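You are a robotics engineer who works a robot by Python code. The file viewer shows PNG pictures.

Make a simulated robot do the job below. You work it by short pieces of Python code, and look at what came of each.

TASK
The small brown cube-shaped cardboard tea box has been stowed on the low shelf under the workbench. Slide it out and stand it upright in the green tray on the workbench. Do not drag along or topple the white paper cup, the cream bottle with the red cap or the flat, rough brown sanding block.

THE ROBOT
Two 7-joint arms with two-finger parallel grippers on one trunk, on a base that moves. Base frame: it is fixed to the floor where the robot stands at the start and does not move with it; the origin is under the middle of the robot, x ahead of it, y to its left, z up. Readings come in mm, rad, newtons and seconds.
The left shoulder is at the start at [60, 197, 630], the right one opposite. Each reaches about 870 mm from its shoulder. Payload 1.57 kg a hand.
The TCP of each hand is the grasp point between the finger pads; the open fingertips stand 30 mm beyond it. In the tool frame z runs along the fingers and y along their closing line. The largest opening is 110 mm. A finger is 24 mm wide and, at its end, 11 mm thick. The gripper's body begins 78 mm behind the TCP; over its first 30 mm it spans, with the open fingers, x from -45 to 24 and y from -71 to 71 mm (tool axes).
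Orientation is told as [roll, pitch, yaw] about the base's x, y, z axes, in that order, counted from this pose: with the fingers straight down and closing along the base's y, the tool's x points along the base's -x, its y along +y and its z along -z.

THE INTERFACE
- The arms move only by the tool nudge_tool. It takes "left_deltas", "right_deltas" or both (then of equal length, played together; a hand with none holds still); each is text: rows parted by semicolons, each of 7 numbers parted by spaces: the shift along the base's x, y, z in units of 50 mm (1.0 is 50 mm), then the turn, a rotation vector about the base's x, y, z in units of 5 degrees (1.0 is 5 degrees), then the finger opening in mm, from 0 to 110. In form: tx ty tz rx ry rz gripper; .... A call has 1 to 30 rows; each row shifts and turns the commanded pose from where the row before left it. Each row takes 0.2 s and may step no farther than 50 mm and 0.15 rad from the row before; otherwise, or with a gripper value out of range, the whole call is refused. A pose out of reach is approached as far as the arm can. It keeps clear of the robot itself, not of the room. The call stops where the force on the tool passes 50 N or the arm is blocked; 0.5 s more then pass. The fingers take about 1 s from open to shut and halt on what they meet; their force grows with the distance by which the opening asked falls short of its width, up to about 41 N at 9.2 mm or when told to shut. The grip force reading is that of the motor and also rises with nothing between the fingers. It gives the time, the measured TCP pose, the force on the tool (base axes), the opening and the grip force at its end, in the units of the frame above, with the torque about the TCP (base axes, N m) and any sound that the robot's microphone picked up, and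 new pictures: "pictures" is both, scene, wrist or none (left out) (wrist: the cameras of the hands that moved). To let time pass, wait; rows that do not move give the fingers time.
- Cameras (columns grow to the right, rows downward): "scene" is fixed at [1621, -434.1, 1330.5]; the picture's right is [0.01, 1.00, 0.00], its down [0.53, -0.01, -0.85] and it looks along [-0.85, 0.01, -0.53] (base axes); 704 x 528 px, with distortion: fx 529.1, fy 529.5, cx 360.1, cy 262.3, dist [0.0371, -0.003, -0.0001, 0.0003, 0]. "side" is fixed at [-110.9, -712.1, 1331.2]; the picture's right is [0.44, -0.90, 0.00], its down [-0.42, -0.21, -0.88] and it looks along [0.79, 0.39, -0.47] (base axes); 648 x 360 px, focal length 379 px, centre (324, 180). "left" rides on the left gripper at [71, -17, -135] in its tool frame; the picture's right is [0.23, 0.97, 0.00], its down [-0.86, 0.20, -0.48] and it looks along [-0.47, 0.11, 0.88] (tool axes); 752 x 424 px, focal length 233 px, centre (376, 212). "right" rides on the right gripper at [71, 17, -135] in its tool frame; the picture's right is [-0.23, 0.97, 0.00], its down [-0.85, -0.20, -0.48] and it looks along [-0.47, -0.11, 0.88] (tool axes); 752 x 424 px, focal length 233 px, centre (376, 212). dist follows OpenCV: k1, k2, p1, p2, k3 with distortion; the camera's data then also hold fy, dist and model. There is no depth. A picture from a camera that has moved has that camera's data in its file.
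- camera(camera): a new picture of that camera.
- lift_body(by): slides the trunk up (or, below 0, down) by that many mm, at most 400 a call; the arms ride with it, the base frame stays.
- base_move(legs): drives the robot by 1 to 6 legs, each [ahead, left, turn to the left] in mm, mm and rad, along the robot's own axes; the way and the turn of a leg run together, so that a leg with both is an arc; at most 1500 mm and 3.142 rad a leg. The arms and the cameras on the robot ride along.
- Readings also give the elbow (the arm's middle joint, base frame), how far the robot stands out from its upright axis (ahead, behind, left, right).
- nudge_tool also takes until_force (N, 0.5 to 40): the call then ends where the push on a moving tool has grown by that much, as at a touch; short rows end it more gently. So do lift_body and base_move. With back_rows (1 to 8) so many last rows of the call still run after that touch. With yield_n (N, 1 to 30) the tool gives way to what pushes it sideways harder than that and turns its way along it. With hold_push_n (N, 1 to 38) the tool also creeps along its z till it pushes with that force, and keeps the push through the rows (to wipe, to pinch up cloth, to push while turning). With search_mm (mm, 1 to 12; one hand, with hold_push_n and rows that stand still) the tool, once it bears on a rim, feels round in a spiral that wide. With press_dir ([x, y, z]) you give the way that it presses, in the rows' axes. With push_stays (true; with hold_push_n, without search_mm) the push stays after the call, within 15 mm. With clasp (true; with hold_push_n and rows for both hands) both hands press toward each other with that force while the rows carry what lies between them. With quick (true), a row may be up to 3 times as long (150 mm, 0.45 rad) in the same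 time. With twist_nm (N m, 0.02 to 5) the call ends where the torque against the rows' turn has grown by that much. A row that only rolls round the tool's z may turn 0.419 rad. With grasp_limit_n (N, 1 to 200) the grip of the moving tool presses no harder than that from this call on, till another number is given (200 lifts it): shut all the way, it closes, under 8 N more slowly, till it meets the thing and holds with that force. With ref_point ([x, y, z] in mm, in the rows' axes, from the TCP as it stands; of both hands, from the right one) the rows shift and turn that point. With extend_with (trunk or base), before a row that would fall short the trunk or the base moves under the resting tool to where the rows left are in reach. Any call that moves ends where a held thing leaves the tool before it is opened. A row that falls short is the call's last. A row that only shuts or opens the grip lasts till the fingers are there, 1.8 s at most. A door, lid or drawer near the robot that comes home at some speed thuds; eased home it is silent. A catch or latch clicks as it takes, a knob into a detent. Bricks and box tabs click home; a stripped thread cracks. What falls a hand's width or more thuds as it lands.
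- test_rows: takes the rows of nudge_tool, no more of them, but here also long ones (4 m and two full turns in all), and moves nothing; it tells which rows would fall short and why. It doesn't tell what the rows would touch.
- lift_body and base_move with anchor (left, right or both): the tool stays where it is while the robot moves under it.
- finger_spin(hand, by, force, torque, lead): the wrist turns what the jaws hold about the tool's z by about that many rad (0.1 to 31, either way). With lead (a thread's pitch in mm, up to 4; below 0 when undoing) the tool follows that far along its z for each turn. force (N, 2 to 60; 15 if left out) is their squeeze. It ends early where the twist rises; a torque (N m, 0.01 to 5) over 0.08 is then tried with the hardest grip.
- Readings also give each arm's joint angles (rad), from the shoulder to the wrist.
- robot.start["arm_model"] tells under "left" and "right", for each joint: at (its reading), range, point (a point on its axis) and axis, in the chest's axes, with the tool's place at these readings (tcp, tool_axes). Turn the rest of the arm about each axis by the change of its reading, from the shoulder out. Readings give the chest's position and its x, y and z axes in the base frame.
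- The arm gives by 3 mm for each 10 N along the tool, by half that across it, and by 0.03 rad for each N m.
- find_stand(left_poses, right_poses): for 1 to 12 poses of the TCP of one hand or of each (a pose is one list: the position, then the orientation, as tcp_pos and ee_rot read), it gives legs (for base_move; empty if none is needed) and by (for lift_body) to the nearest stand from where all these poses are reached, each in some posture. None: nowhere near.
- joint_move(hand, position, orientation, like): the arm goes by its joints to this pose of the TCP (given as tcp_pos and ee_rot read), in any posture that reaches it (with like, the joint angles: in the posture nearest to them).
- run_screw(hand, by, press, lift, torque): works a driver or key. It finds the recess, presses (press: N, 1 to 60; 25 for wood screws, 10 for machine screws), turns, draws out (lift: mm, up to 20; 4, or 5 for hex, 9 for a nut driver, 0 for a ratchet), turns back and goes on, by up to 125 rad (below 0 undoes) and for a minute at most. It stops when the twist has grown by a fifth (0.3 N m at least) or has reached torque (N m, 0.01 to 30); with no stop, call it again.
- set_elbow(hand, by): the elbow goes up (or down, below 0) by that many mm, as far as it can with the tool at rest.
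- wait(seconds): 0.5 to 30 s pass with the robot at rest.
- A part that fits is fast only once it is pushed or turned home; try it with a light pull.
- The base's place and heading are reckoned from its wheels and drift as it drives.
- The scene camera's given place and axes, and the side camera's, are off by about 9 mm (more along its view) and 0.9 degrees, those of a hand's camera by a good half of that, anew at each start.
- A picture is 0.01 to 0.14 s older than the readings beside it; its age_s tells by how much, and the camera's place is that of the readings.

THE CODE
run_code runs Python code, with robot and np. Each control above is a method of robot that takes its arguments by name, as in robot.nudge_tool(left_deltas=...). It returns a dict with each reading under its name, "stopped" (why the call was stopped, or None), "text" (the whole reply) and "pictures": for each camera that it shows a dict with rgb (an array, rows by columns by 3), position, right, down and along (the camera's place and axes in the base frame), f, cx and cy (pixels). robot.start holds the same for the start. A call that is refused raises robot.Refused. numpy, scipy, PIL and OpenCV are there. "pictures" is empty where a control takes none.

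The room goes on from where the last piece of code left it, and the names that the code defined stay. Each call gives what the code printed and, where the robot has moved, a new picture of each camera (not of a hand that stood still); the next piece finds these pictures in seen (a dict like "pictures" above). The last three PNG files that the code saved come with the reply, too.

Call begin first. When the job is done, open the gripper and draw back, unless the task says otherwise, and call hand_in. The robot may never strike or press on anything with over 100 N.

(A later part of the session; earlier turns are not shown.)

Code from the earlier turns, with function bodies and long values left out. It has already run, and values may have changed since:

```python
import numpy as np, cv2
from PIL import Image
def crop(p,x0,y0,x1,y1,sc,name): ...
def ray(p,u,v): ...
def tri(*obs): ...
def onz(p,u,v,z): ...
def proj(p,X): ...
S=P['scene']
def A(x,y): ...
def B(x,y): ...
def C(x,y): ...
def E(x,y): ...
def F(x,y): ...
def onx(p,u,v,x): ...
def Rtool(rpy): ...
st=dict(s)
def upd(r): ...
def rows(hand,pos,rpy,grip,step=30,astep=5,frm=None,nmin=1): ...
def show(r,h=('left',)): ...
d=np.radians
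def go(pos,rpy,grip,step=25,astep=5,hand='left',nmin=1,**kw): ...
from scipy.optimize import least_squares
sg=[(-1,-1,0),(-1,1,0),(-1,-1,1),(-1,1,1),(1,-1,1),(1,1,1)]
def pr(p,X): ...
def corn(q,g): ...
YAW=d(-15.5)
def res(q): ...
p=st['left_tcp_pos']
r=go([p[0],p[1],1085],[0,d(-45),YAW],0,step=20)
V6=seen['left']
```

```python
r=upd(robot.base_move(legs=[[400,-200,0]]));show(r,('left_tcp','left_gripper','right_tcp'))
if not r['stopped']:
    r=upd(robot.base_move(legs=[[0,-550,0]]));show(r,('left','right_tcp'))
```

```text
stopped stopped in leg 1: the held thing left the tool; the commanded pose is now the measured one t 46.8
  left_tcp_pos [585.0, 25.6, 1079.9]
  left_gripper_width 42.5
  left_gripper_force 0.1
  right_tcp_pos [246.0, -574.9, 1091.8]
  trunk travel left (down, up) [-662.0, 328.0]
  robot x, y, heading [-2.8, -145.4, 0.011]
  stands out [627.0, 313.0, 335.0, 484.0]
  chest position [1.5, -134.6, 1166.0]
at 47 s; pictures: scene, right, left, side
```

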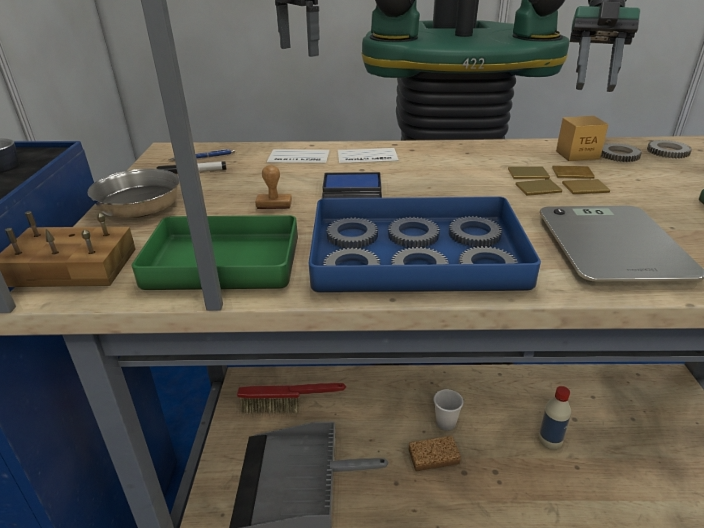

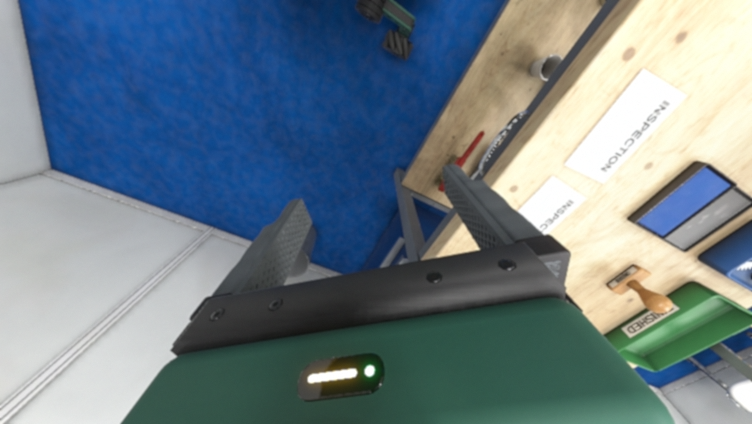

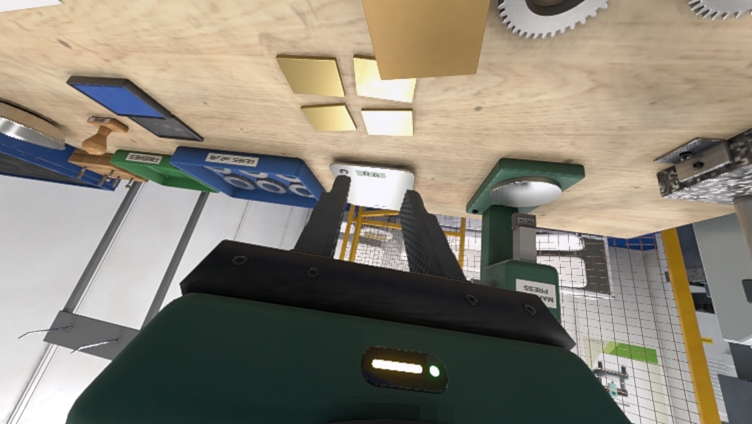

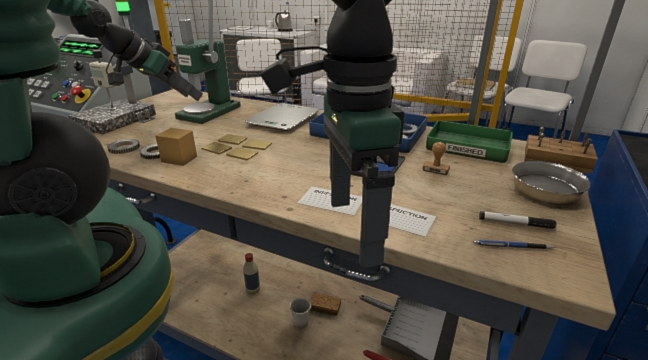

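```python
print(r['text'])
W1=seen['left'];S1=seen['scene'];D1=seen['side']
a=Image.fromarray(S['rgb']).crop((490,100,704,210)).resize((1070,550),Image.BICUBIC)
b=Image.fromarray(S1['rgb']).crop((490,100,704,210)).resize((1070,550),Image.BICUBIC)
im=Image.new('RGB',(1070,1100));im.paste(a,(0,0));im.paste(b,(0,550));im.save('a.png')
crop(D1,90,105,290,185,6,'b.png')
crop(W1,330,0,630,120,4,'c.png')
```

```text
time: 46.8
left_tcp_pos: [585.0, 25.6, 1079.9]
left_ee_rot: [-0.025, -0.776, -0.251]
left_contact_force: [0.1, 0.5, -0.5]
left_torque: [-0.07, 0.05, -0.06]
left_gripper_width: 42.5
left_gripper_force: 0.1
left_joint angles: [0.663, 0.358, 0.737, 2.096, -0.232, 0.024, -0.096]
left_elbow: [174.0, 112.7, 1448.1]
right_tcp_pos: [246.0, -574.9, 1091.8]
right_ee_rot: [-0.01, -0.002, -0.871]
right_contact_force: [-0.4, 0.8, 0.6]
right_torque: [-0.02, 0.1, 0.04]
right_gripper_width: 109.9
right_gripper_force: 0.0
right_joint angles: [0.515, -0.024, -0.412, 2.201, -0.012, 0.965, -0.044]
right_elbow: [72.8, -368.9, 1479.2]
trunk travel left (down, up): [-662.0, 328.0]
robot x, y, heading: [-2.8, -145.4, 0.011]
stands out: [627.0, 313.0, 335.0, 484.0]
chest position: [1.5, -134.6, 1166.0]
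chest axes: [[1.0, 0.0063, -0.0061], [-0.0064, 0.9999, -0.0107], [0.006, 0.0108, 0.9999]]
heard: thud
stopped in leg 1: the held thing left the tool; the commanded pose is now the measured one
at 47 s; pictures: a.png, b.png, c.png
```

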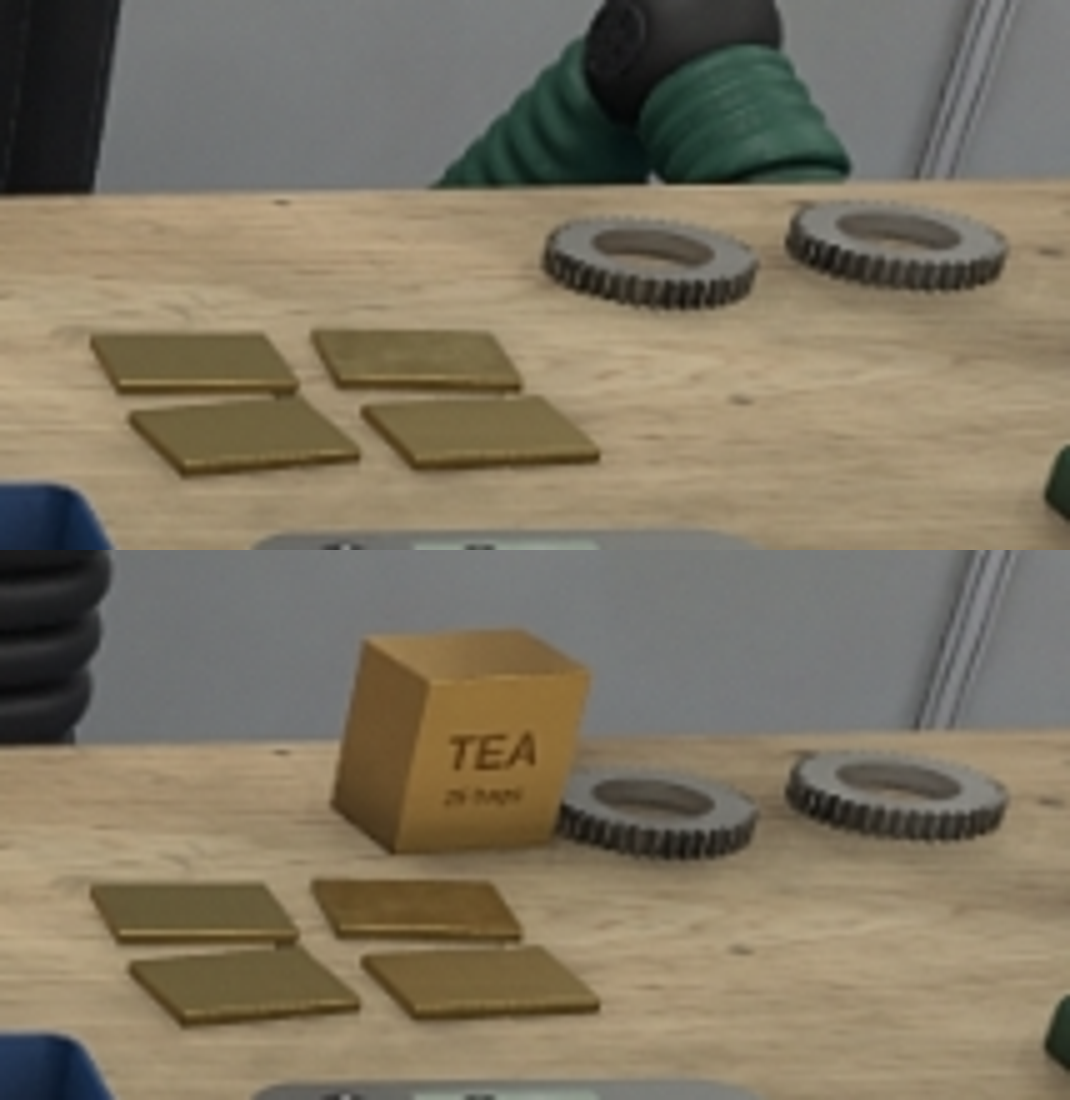

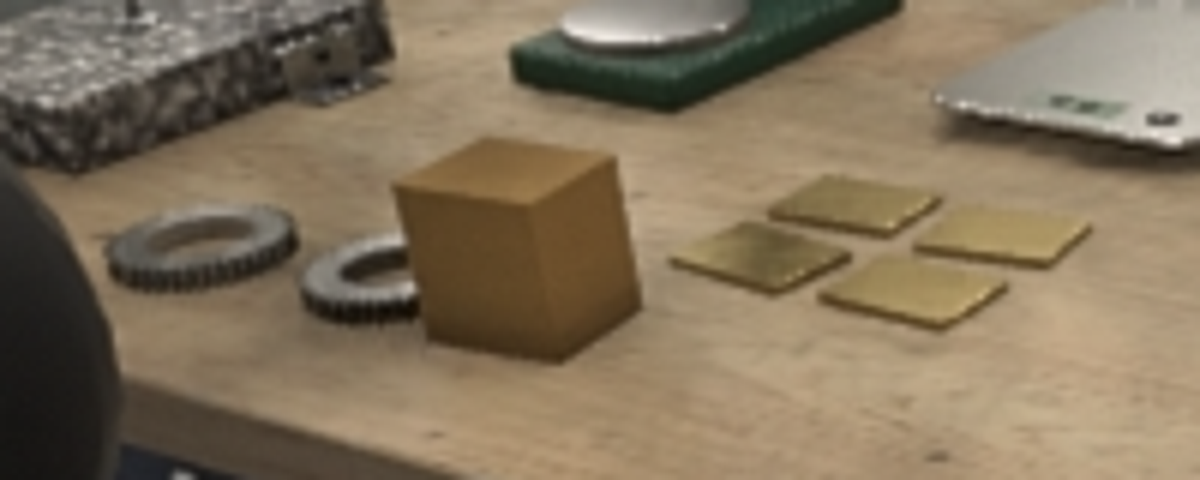

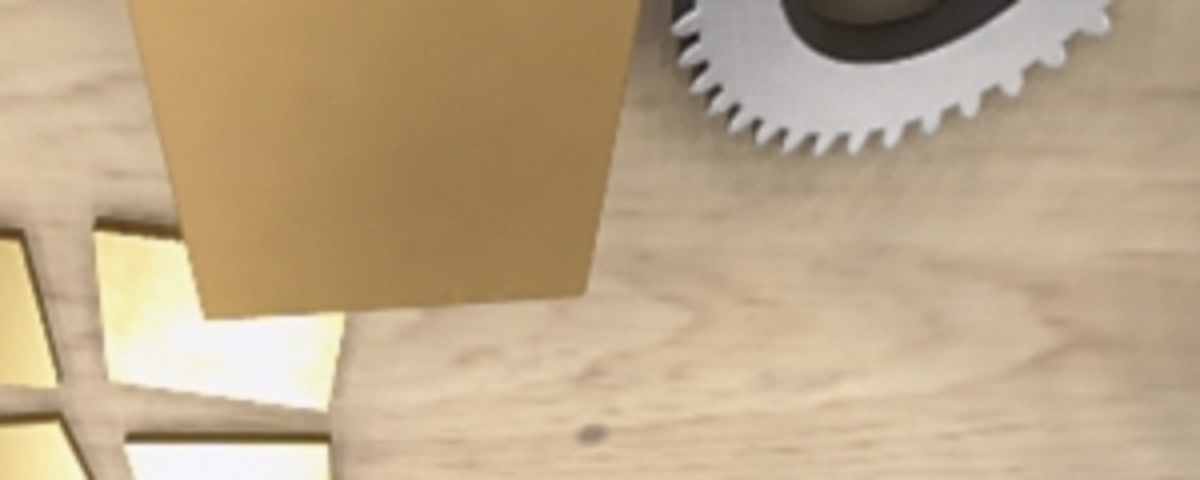

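```python
r=upd(robot.nudge_tool(left_deltas='0 0 0 0 0 0 104;0 0 0 0 0 0 104;0 0 0 0 0 0 104'));show(r);print(r['chest axes'])
W1=robot.camera(camera='left')['pictures']['left']
r=upd(robot.base_move(legs=[[-130,0,0]]));
r=upd(robot.wait(seconds=1.5));show(r);print(r['chest axes'])
W2=robot.camera(camera='left')['pictures']['left']
def A2(x,y):return (S1,490+x/5,100+(y-550)/5)
def B2(x,y):return (D1,90+x/6,105+y/6)
print(tri(A2(367,638),B2(527,205)),tri(A2(428,681),B2(614,157)),tri(A2(591,672),B2(481,138)),tri(A2(522,629),B2(393,186)))
crop(W2,290,20,530,200,4,'a.png')
```

```text
stopped None t 51.0
  left_tcp_pos [578.6, 9.8, 1084.0]
  left_ee_rot [-0.013, -0.78, -0.262]
  left_contact_force [-0.5, 0.5, 0.0]
  left_mean force [-0.03, -0.06, -0.04]
  left_torque [0.01, 0.04, -0.01]
  left_gripper_width 104.1
  left_gripper_force 0.1
  left_joint angles [0.667, 0.354, 0.742, 2.1, -0.229, 0.023, -0.096]
  left_elbow [173.6, 111.5, 1450.0]
  left joints allow a turn about the tool's z of [4.014, -6.109]
  trunk travel left (down, up) [-662.0, 328.0]
  robot x, y, heading [-5.9, -149.9, 0.004]
  stands out [629.0, 311.0, 318.0, 497.0]
  chest position [-2.7, -149.3, 1165.4]
[[1.0, 0.0061, -0.0014], [-0.0061, 1.0, 0.0005], [0.0015, -0.0005, 1.0]]
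stopped None t 54.3
  left_tcp_pos [448.7, 10.7, 1084.3]
  left_ee_rot [-0.009, -0.777, -0.261]
  left_contact_force [0.0, -0.1, -1.0]
  left_mean force [0.22, 0.03, 0.07]
  left_torque [-0.01, -0.02, -0.02]
  left_gripper_width 104.1
  left_gripper_force 0.1
  left_joint angles [0.667, 0.354, 0.742, 2.1, -0.229, 0.023, -0.096]
  left_elbow [42.8, 111.8, 1449.2]
  trunk travel left (down, up) [-663.0, 327.0]
  robot x, y, heading [-132.9, -150.0, 0.013]
  stands out [630.0, 323.0, 318.0, 497.0]
  chest position [-133.5, -150.4, 1166.8]
[[1.0, 0.0074, -0.0016], [-0.0074, 1.0, 0.0005], [0.0016, -0.0005, 1.0]]
(array([511. ,   4.2, 981.8]), [7.6, 7.6]) (array([567.7,  10. , 982. ]), [7.1, 7.1]) (array([559.2,  79. , 982.1]), [7.0, 7.0]) (array([502.9,  72. , 981.8]), [8.1, 8.1])
at 54 s; pictures: scene, right, left, side, a.png
```

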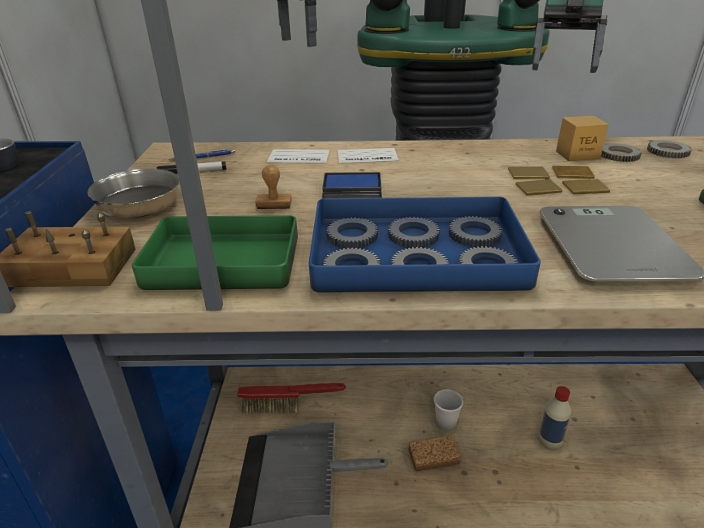

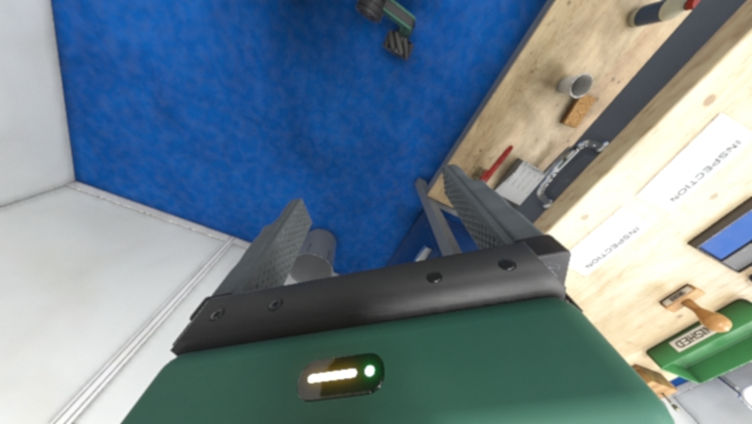

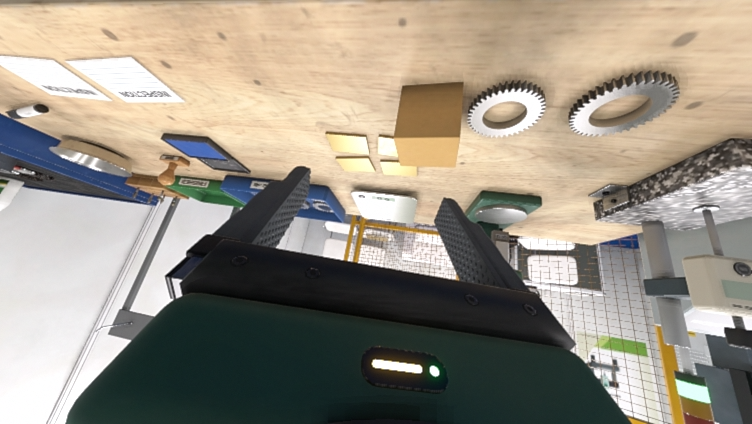

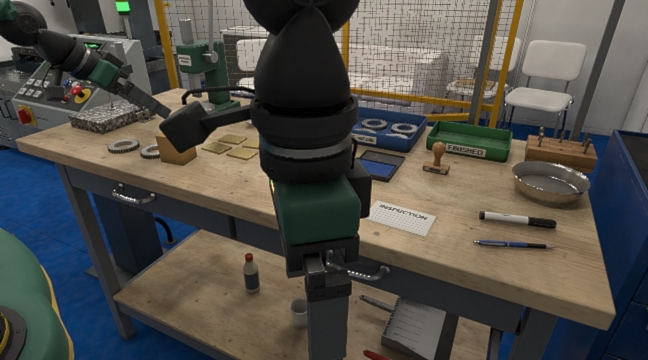

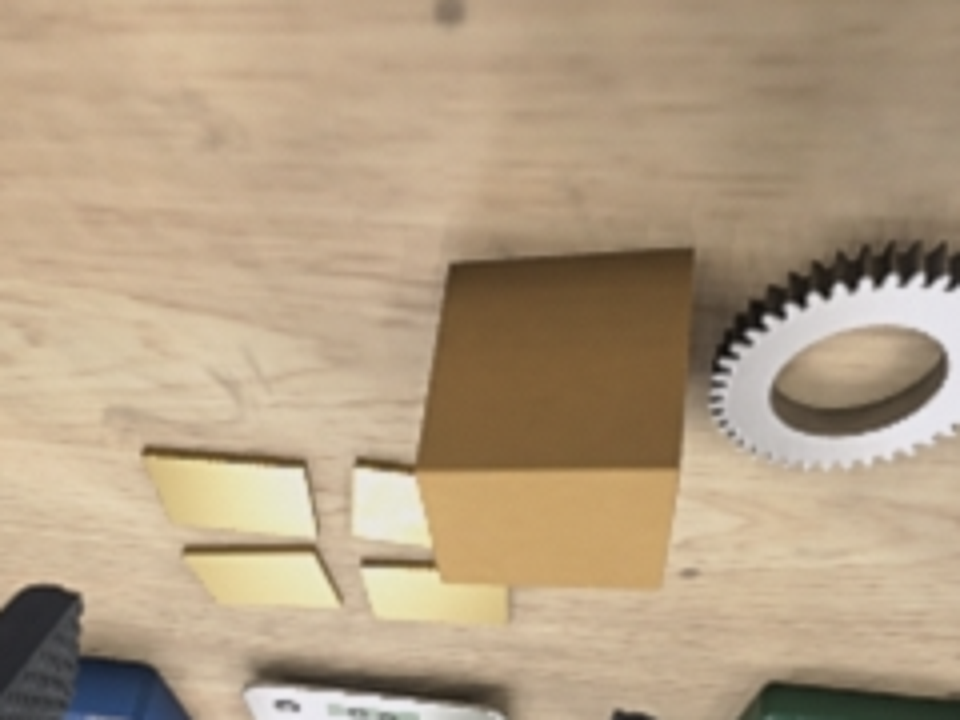

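```python
r=go([455,32,1005],[0,d(-45),d(7)],96,step=15,astep=4)
r=upd(robot.wait(seconds=0.8))
W3=robot.camera(camera='left')['pictures']['left']
crop(W3,290,70,510,270,4,'a.png')
```

```text
stopped None t 56.4
  left_tcp_pos [452.5, 31.3, 1006.8]
  left_ee_rot [0.005, -0.791, 0.121]
  left_contact_force [0.6, 0.5, -0.4]
  left_torque [0.03, -0.01, -0.04]
  left_gripper_width 100.1
  left_gripper_force 0.5
  left_joint angles [-0.312, 0.48, -0.23, 2.143, 0.346, -0.255, -0.103]
  left_elbow [90.4, 2.9, 1429.3]
  left joints allow a turn about the tool's z of [1.222, -5.236]
  trunk travel left (down, up) [-663.0, 327.0]
  robot x, y, heading [-132.9, -150.0, 0.013]
  stands out [626.0, 323.0, 289.0, 497.0]
  chest position [-133.4, -150.9, 1166.8]
at 57 s; pictures: scene, left, side, a.png
```

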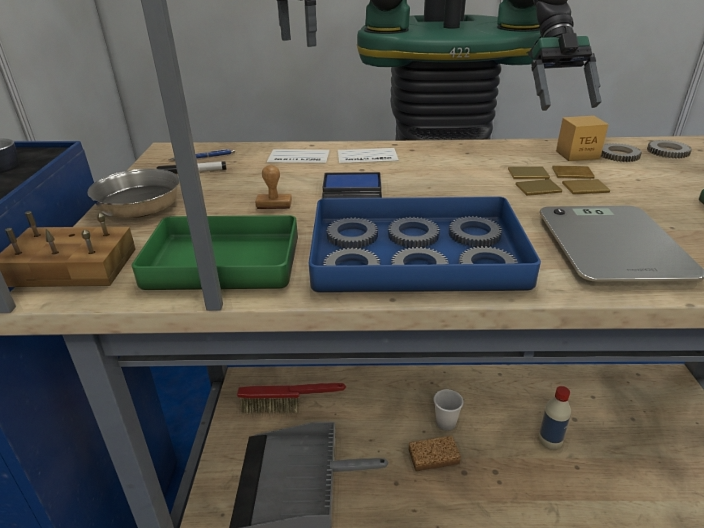

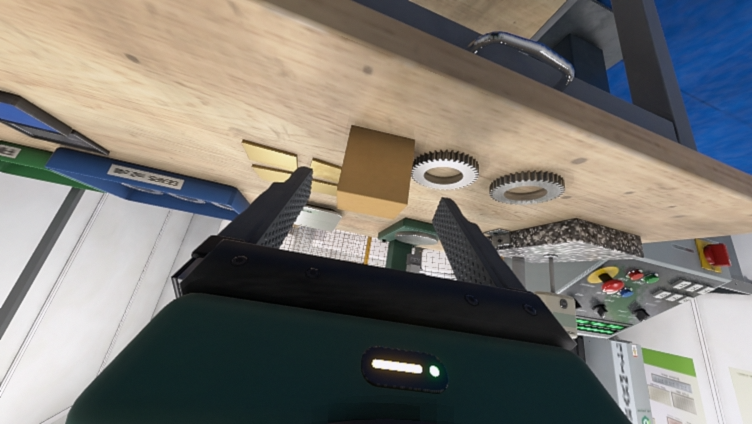

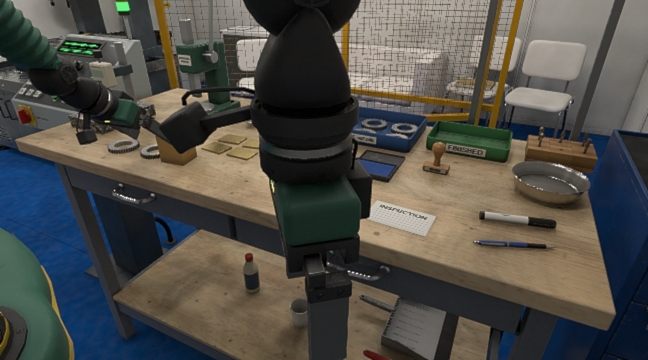

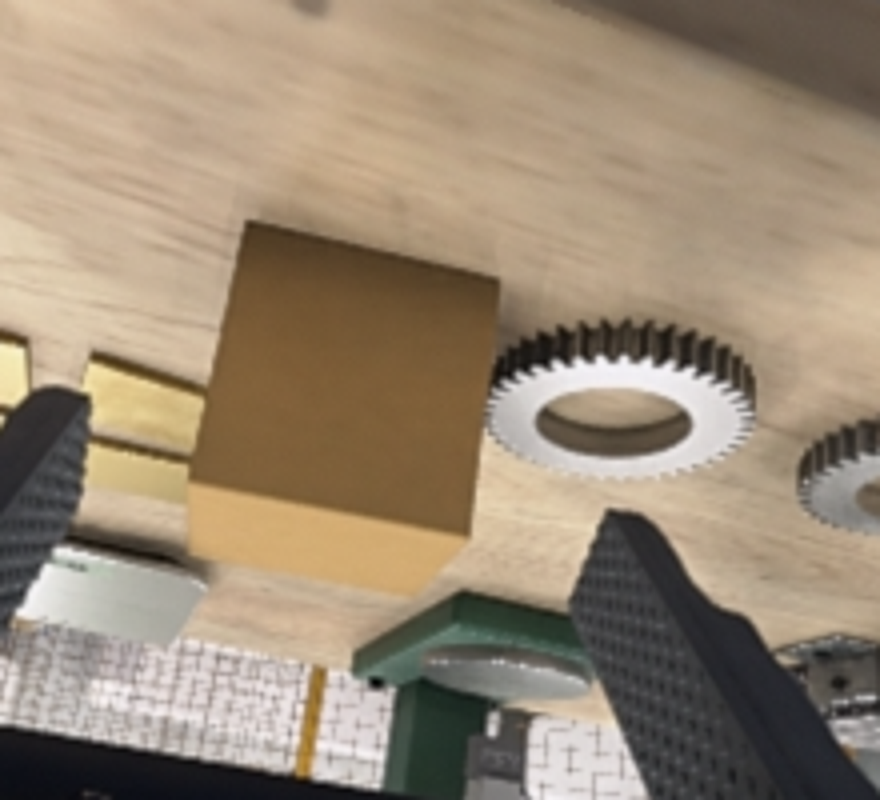

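```python
e2=[(450,264),(694,248),(417,469),(678,467),(443,582),(662,588)]
e3=[(247,220),(500,281),(189,481),(470,537),(191,555),(414,595)]
e2=[(290+x/4-.5,20+y/4-.5) for x,y in e2];e3=[(290+x/4-.5,70+y/4-.5) for x,y in e3]
def res2(q):
    return np.concatenate([pr(V,corn(q,g))-np.array(u) for V,cs in((W2,e2),(W3,e3)) for g,u in zip(sg,cs)]+[[(q[5]-69.8)*3]])
o2=least_squares(res2,[535,41,908,.12,60,70,73]);q=o2.x;print(q.round(2),np.degrees(q[3]),res2(q).round(1))
for z in (q[2]+10,q[2]+14):
    print('gear',z,onz(W3,290+485/4,70+415/4,z),onz(W3,290+755/4,70+420/4,z),onz(W3,290+625/4,70+355/4,z),onz(W3,290+620/4,70+478/4,z))
b=onz(W3,290+630/4,70+319/4,q[2]);print(b,onx(W3,290+625/4,70+356/4,b[0]))
print([corn(q,g).round(1) for g in [(-1,1,0),(1,1,0)]])
```

```text
[5.4673e+02 4.4480e+01 9.0042e+02 1.3000e-01 6.0040e+01 6.9530e+01
 7.3230e+01] 7.65672599275768 [ 1.  -0.5  1.9 -0.6  0.5 -0.   2.2  0.1  1.2 -0.   1.3  0.  -1.6  0.5
 -0.8  0.2 -1.8 -0.3 -1.6  0.1 -1.4 -0.8 -0.8  0.2 -0.8]
gear 910.4172713956244 [566.5  98.1 910.4] [523.9 166.8 910.4] [512.5 115.4 910.4] [583.2 158.3 910.4]
gear 914.4172713956244 [559.2  95.3 914.4] [517.8 162.  914.4] [506.8 112.1 914.4] [575.4 153.8 914.4]
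[510.4 114.8 900.4] [510.4 114.3 912.2]
[array([512.3,  74.9, 900.4]), array([571.9,  82.9, 900.4])]
at 57 s; pictures: none, as the robot has not moved
```

```python
Y2=d(7.6)
r=go([508,39.5,968],[0,d(-45),Y2],94,step=10)
r=upd(robot.wait(seconds=0.6))
W4=robot.camera(camera='left')['pictures']['left']
crop(W4,280,70,520,270,4,'a.png')
for g in sg: print(g,((pr(W4,corn(q,g))-[280,70]+.5)*4).round(0))
```

```text
stopped None t 59.2
  left_tcp_pos [511.5, 39.0, 966.5]
  left_ee_rot [-0.002, -0.783, 0.137]
  left_contact_force [-0.3, 0.6, -0.2]
  left_torque [0.0, -0.01, 0.04]
  left_gripper_width 93.7
  left_gripper_force 0.1
  left_joint angles [-0.229, 0.693, -0.18, 1.904, 0.314, -0.222, -0.07]
  left_elbow [141.0, 7.4, 1386.7]
  left joints allow a turn about the tool's z of [1.92, -5.236]
  trunk travel left (down, up) [-663.0, 327.0]
  robot x, y, heading [-132.9, -150.0, 0.013]
  stands out [683.0, 323.0, 289.0, 497.0]
  chest position [-133.6, -150.5, 1166.0]
(-1, -1, 0) [252. 213.]
(-1, 1, 0) [602. 299.]
(-1, -1, 1) [162. 580.]
(-1, 1, 1) [562. 660.]
(1, -1, 1) [179. 648.]
(1, 1, 1) [474. 705.]
at 60 s; pictures: scene, left, side, a.png
```

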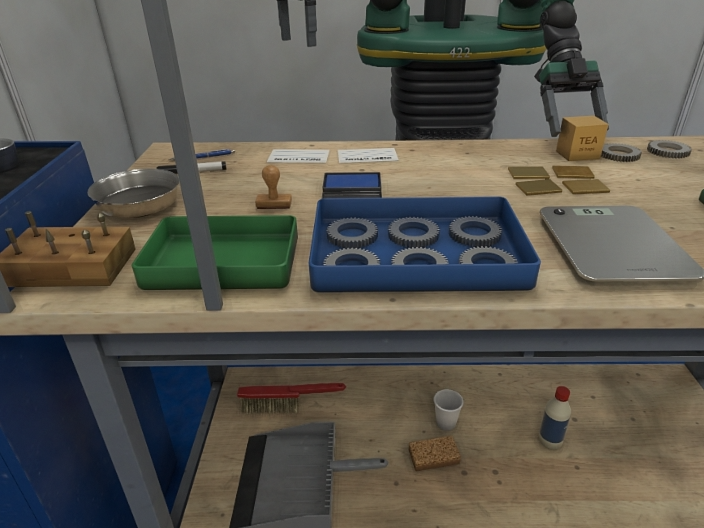

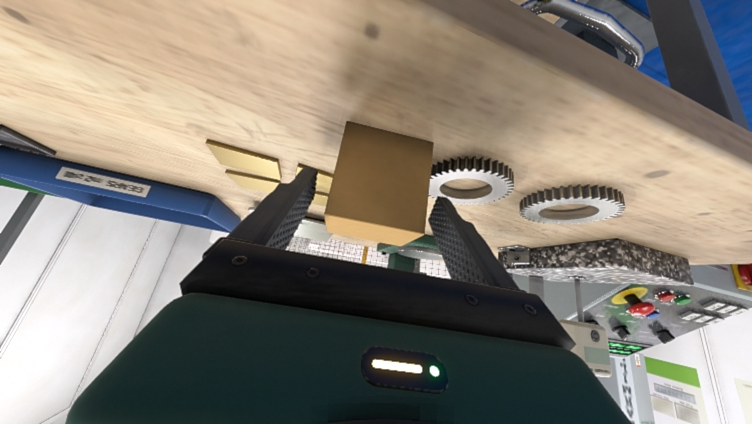

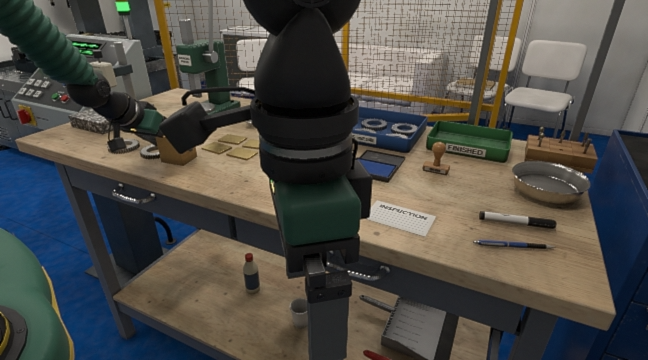

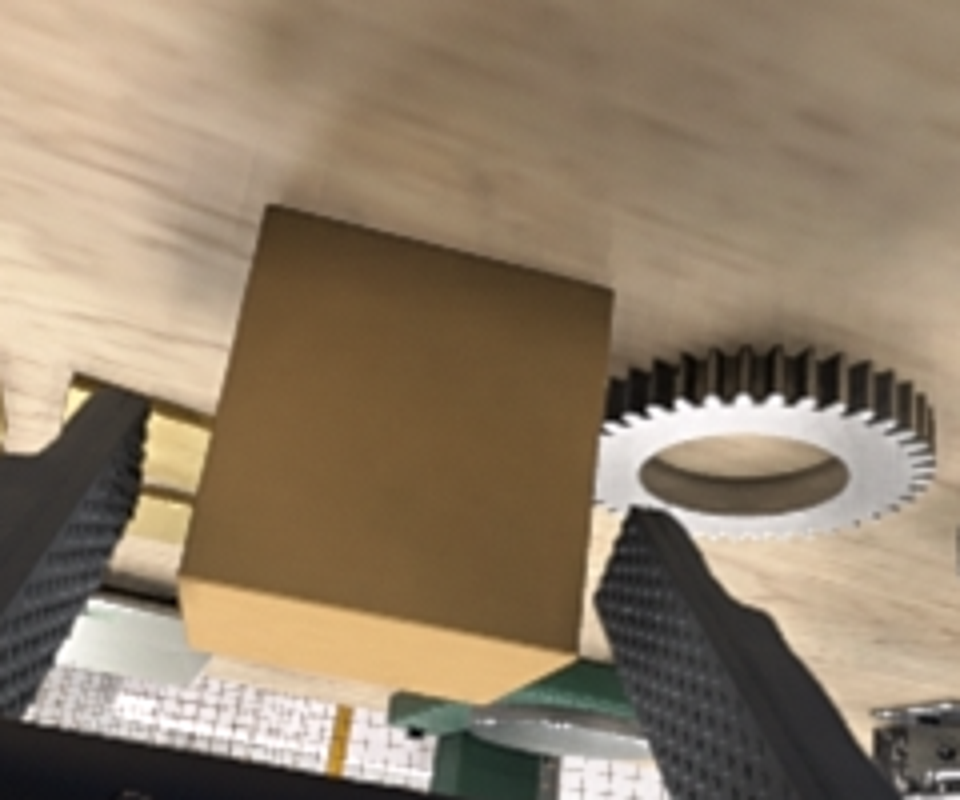

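```python
e4=[(268,204),(614,290),(178,576),(579,656),(193,647),(487,706)]
e4=[(280+x/4-.5,70+y/4-.5) for x,y in e4]
def res3(q):
    return np.concatenate([pr(W4,corn(q,g))-np.array(u) for g,u in zip(sg,e4)]+[[(q[5]-69.6)*3,(q[4]-60.1)*3,(q[6]-73.3)*3]])
o3=least_squares(res3,q);q=o3.x;print(q.round(2),np.degrees(q[3]),res3(q).round(1))
r=go([q[0]-1,q[1],q[2]+48.5],[0,d(-45),Y2],94,step=6,until_force=4)
r=upd(robot.wait(seconds=0.6));print(r['left_tcp_pos'],r['left_mean force'])
W5=robot.camera(camera='left')['pictures']['left']
crop(W5,280,70,520,270,4,'a.png')
crop(robot.camera(camera='scene')['pictures']['scene'],530,70,670,180,7,'b.png')
```

```text
[5.446e+02 4.677e+01 8.994e+02 1.400e-01 6.013e+01 6.945e+01 7.342e+01] 8.11546399619521 [-0.5  0.5  0.8  0.4 -0.3 -0.1  0.1  0.  -0.3 -0.3  0.2 -0.8 -0.5  0.1
  0.4]
stopped None t 61.9
  left_tcp_pos [542.8, 47.8, 947.1]
  left_ee_rot [-0.003, -0.789, 0.129]
  left_contact_force [0.6, 0.1, 0.5]
  left_torque [-0.03, 0.01, 0.04]
  left_gripper_width 93.7
  left_gripper_force 0.0
  left_joint angles [-0.168, 0.805, -0.147, 1.761, 0.281, -0.202, -0.068]
  left_elbow [168.4, 13.7, 1359.2]
  left joints allow a turn about the tool's z of [2.269, -5.236]
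  trunk travel left (down, up) [-663.0, 327.0]
  robot x, y, heading [-132.9, -150.0, 0.013]
  stands out [716.0, 323.0, 289.0, 497.0]
  chest position [-133.4, -150.2, 1166.1]
[542.7, 47.8, 947.0] [0.02, 0.27, 0.22]
at 62 s; pictures: scene, left, side, a.png, b.png
```

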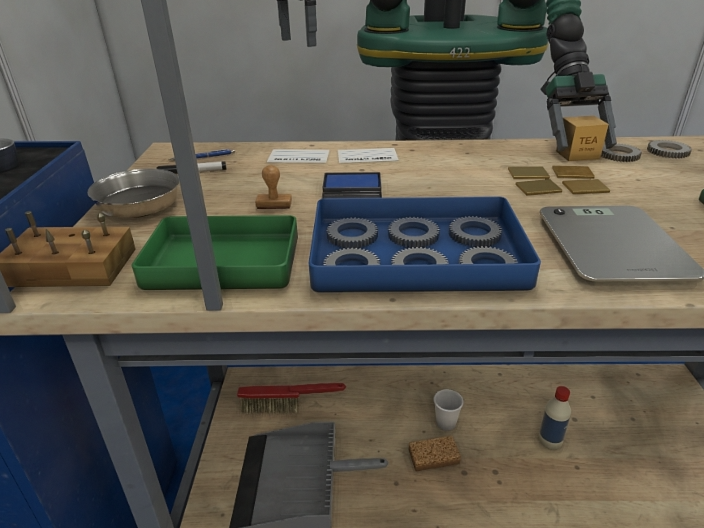

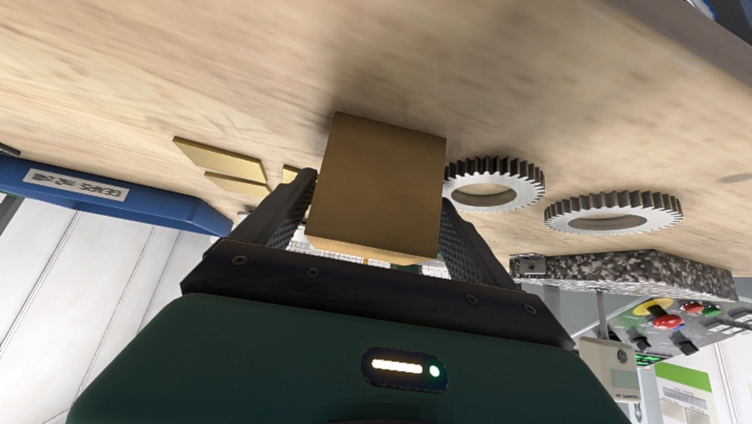

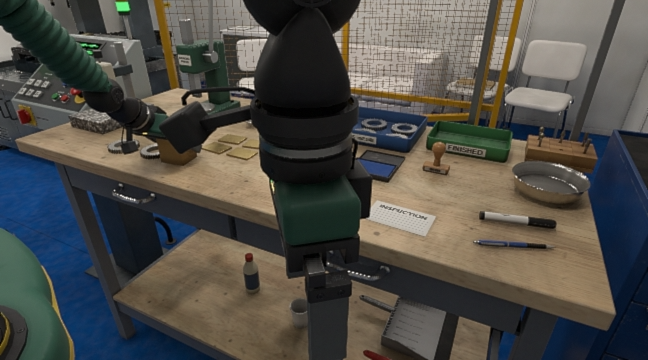

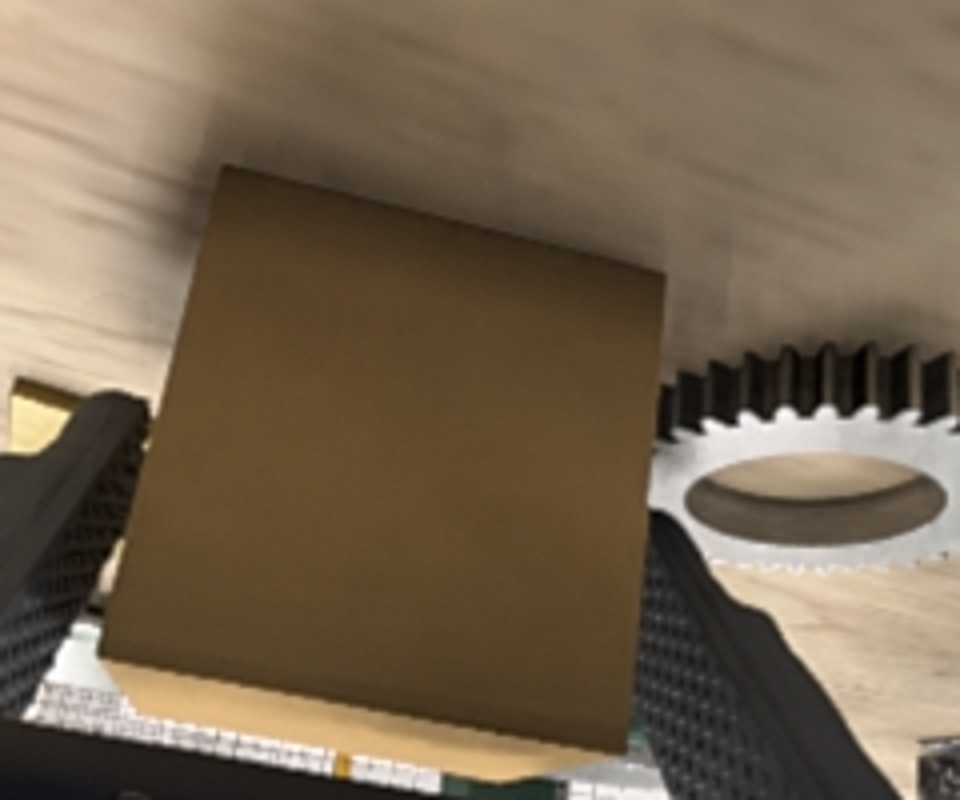

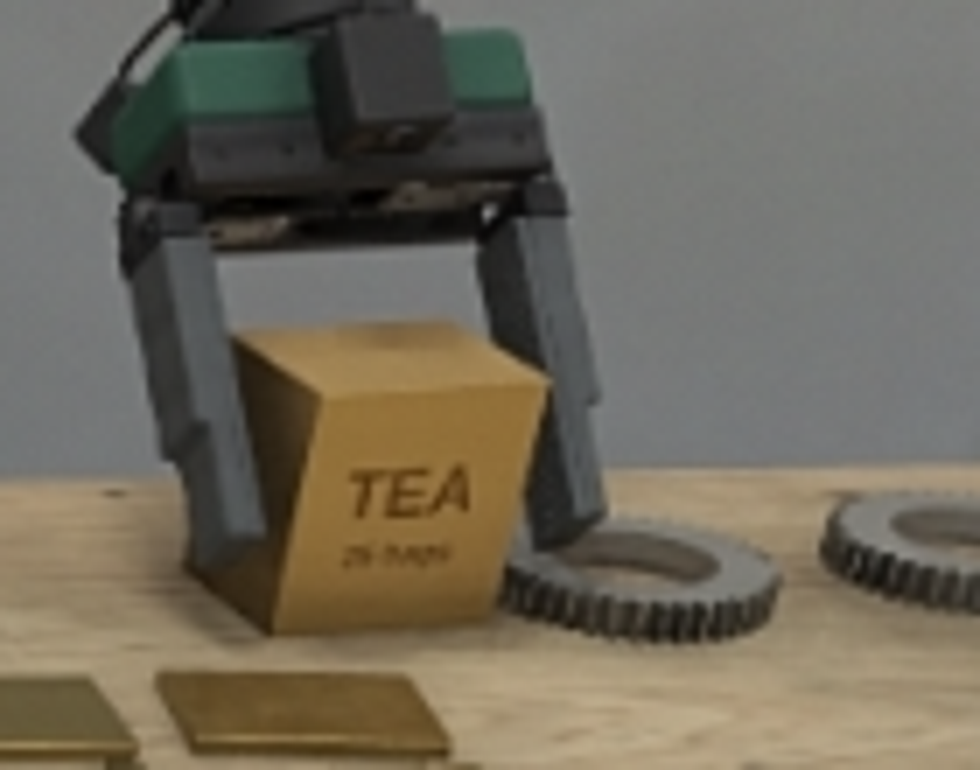

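```python
r=upd(robot.nudge_tool(left_deltas='0 -0.02 0 0 0 0 84;0 0 0 0 0 0 78'))
r=upd(robot.nudge_tool(left_deltas='0 0 0 0 0 0 0;0 0 0 0 0 0 0;0 0 0 0 0 0 0',grasp_limit_n=28))
r=upd(robot.wait(seconds=1));show(r)
G1=np.array(st['left_tcp_pos']);GR1=list(st['left_ee_rot'])
W6=robot.camera(camera='left')['pictures']['left']
r=upd(robot.nudge_tool(left_deltas=';'.join(['0 0 0.1 0 0 0 0']*7)))
r=upd(robot.wait(seconds=3));show(r)
W7=robot.camera(camera='left')['pictures']['left']
im=Image.new('RGB',(1200,600))
for i,w in enumerate((W6,W7)): im.paste(Image.fromarray(w['rgb']).crop((280,80,480,280)).resize((600,600),Image.BICUBIC),(600*i,0))
im.save('a.png')
```

```text
stopped None t 65.8
  left_tcp_pos [543.1, 45.7, 948.0]
  left_ee_rot [0.001, -0.787, 0.125]
  left_contact_force [0.1, 0.3, 1.5]
  left_mean force [0.53, -0.34, 1.37]
  left_torque [-0.04, -0.02, 0.01]
  left_gripper_width 68.1
  left_gripper_force 24.0
  left_joint angles [-0.182, 0.805, -0.157, 1.758, 0.29, -0.192, -0.068]
  left_elbow [168.1, 12.1, 1359.9]
  trunk travel left (down, up) [-663.0, 327.0]
  robot x, y, heading [-132.9, -150.0, 0.013]
  stands out [714.0, 323.0, 289.0, 497.0]
  chest position [-133.6, -150.4, 1166.1]
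stopped None t 70.6
  left_tcp_pos [542.0, 45.6, 984.5]
  left_ee_rot [0.003, -0.787, 0.125]
  left_contact_force [0.0, 0.4, -1.4]
  left_mean force [-0.09, 0.02, -0.71]
  left_torque [0.03, 0.03, -0.02]
  left_gripper_width 68.1
  left_gripper_force 24.0
  left_joint angles [-0.218, 0.723, -0.204, 1.772, 0.304, -0.117, -0.077]
  left_elbow [151.9, 6.7, 1377.7]
  trunk travel left (down, up) [-663.0, 327.0]
  robot x, y, heading [-132.9, -150.0, 0.013]
  stands out [713.0, 323.0, 289.0, 497.0]
  chest position [-133.3, -150.3, 1166.0]
at 71 s; pictures: scene, left, side, a.png
```

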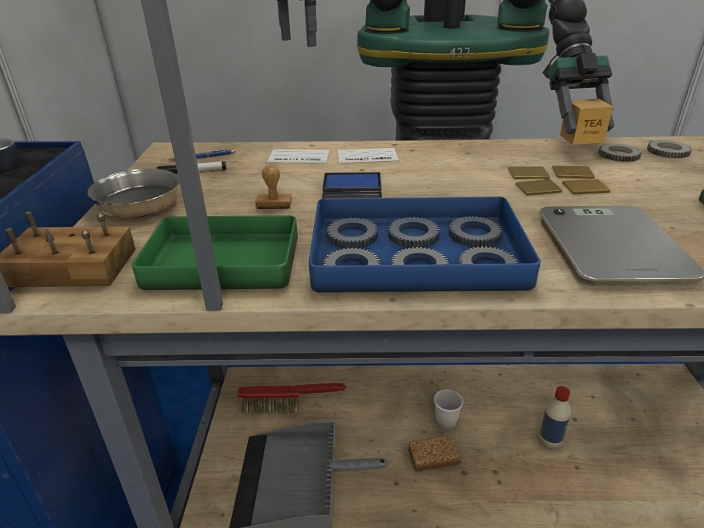

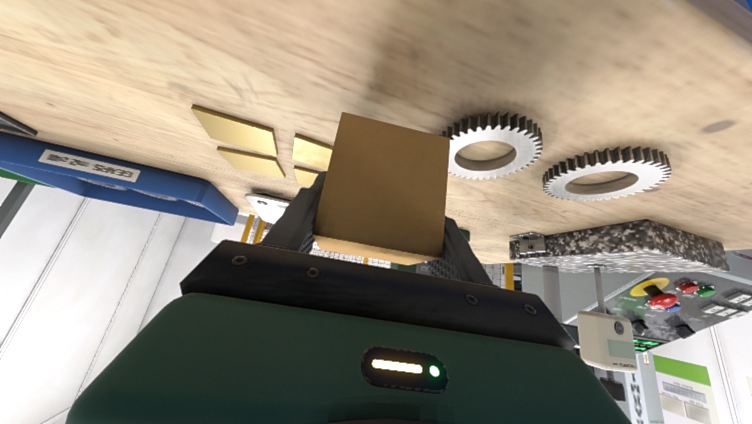

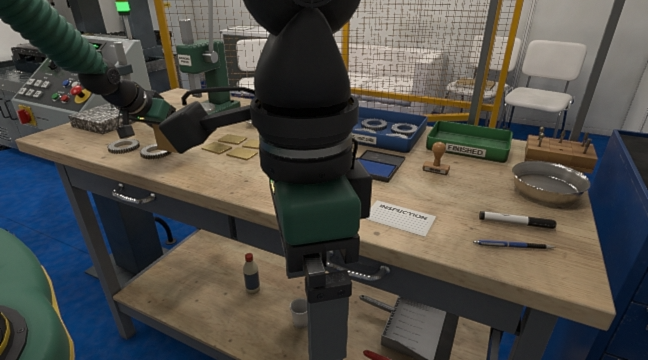

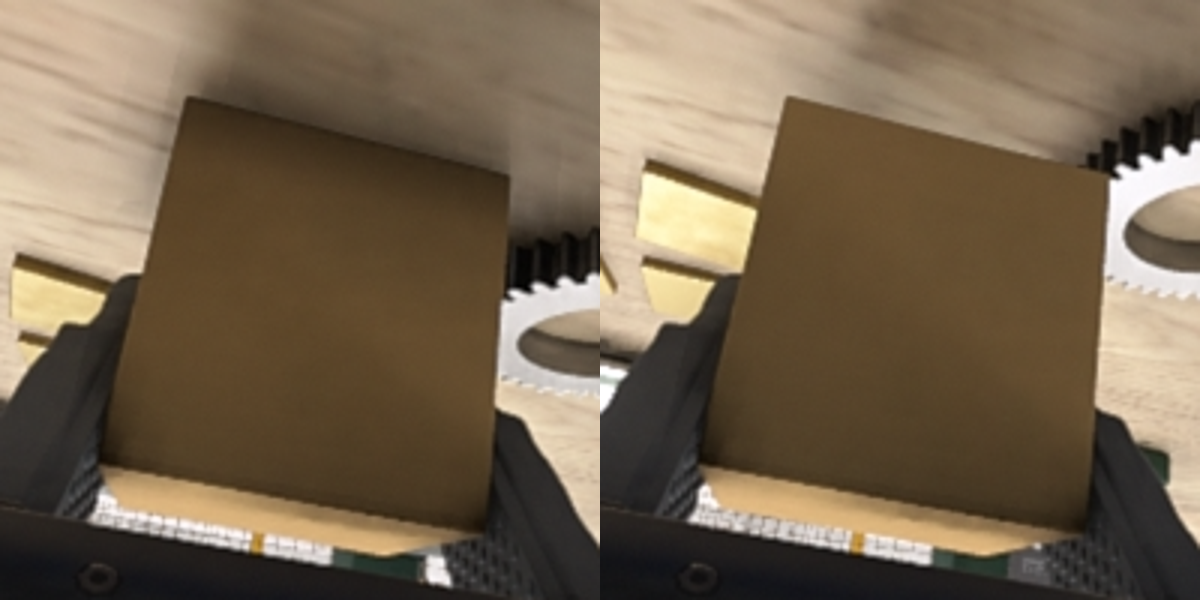

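```python
r=upd(robot.base_move(legs=[[140,0,0]],anchor='left'));show(r,('left_tcp','left_gripper','left_joint ','right_tcp'))
if not r['stopped']:
    r=upd(robot.base_move(legs=[[50,-200,0]],until_force=10));show(r,('left_tcp','left_gripper','left_ee','right_tcp'))
```

```text
stopped None t 74.4
  left_tcp_pos [546.1, 46.7, 982.2]
  left_gripper_width 68.1
  left_gripper_force 24.5
  left_joint angles [-0.22, 0.447, -0.145, 2.335, 0.258, -0.419, -0.045]
  right_tcp_pos [251.3, -587.9, 1086.5]
  trunk travel left (down, up) [-663.0, 327.0]
  robot x, y, heading [6.7, -145.9, 0.013]
  stands out [574.0, 311.0, 289.0, 497.0]
  chest position [9.0, -148.5, 1166.9]
stopped None t 79.0
  left_tcp_pos [596.0, -154.1, 983.8]
  left_ee_rot [0.003, -0.786, 0.124]
  left_gripper_width 68.1
  left_gripper_force 23.8
  right_tcp_pos [301.6, -787.6, 1086.7]
  trunk travel left (down, up) [-663.0, 327.0]
  robot x, y, heading [56.9, -351.3, 0.004]
  stands out [574.0, 328.0, 300.0, 498.0]
  chest position [59.8, -348.4, 1166.7]
at 79 s; pictures: scene, right, left, side
```

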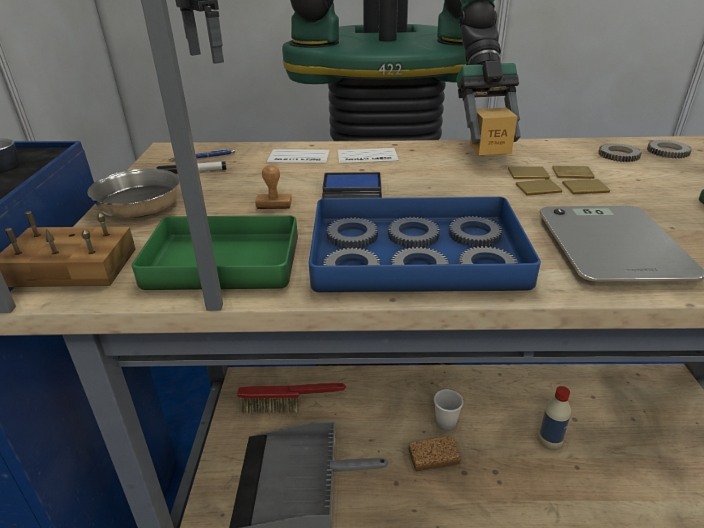

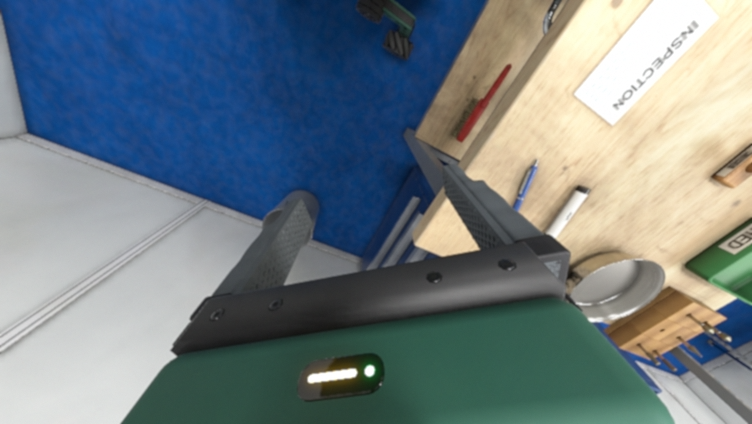

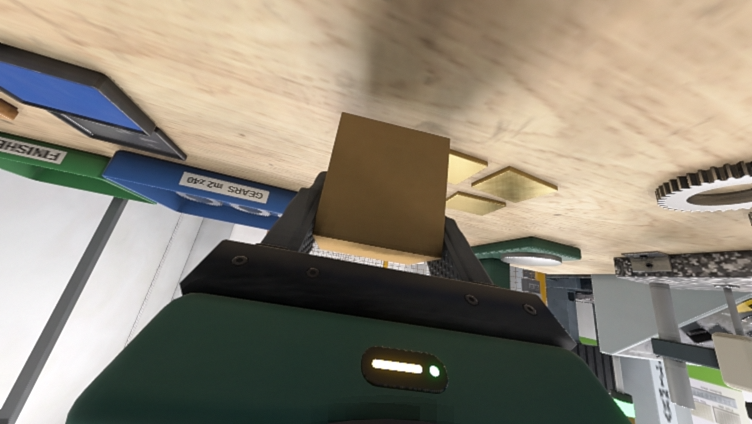

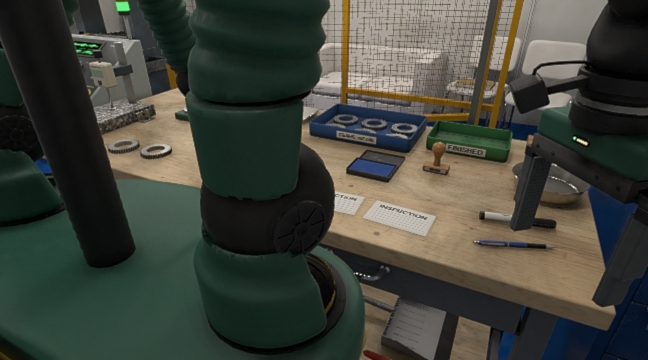

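```python
r=upd(robot.base_move(legs=[[0,-430,0]],until_force=10));show(r,('left_tcp','left_gripper','left_ee','right_tcp'))
X1=robot.camera(camera='left')['pictures']['left']
crop(X1,150,90,450,260,4,'a.png')
```

```text
stopped None t 87.8
  left_tcp_pos [597.9, -569.3, 983.1]
  left_ee_rot [0.005, -0.786, 0.132]
  left_gripper_width 68.1
  left_gripper_force 24.3
  right_tcp_pos [307.2, -1204.2, 1086.8]
  trunk travel left (down, up) [-663.0, 327.0]
  robot x, y, heading [62.4, -767.5, 0.012]
  stands out [574.0, 328.0, 306.0, 498.0]
  chest position [63.9, -767.9, 1166.8]
at 88 s; pictures: scene, right, left, side, a.png
```

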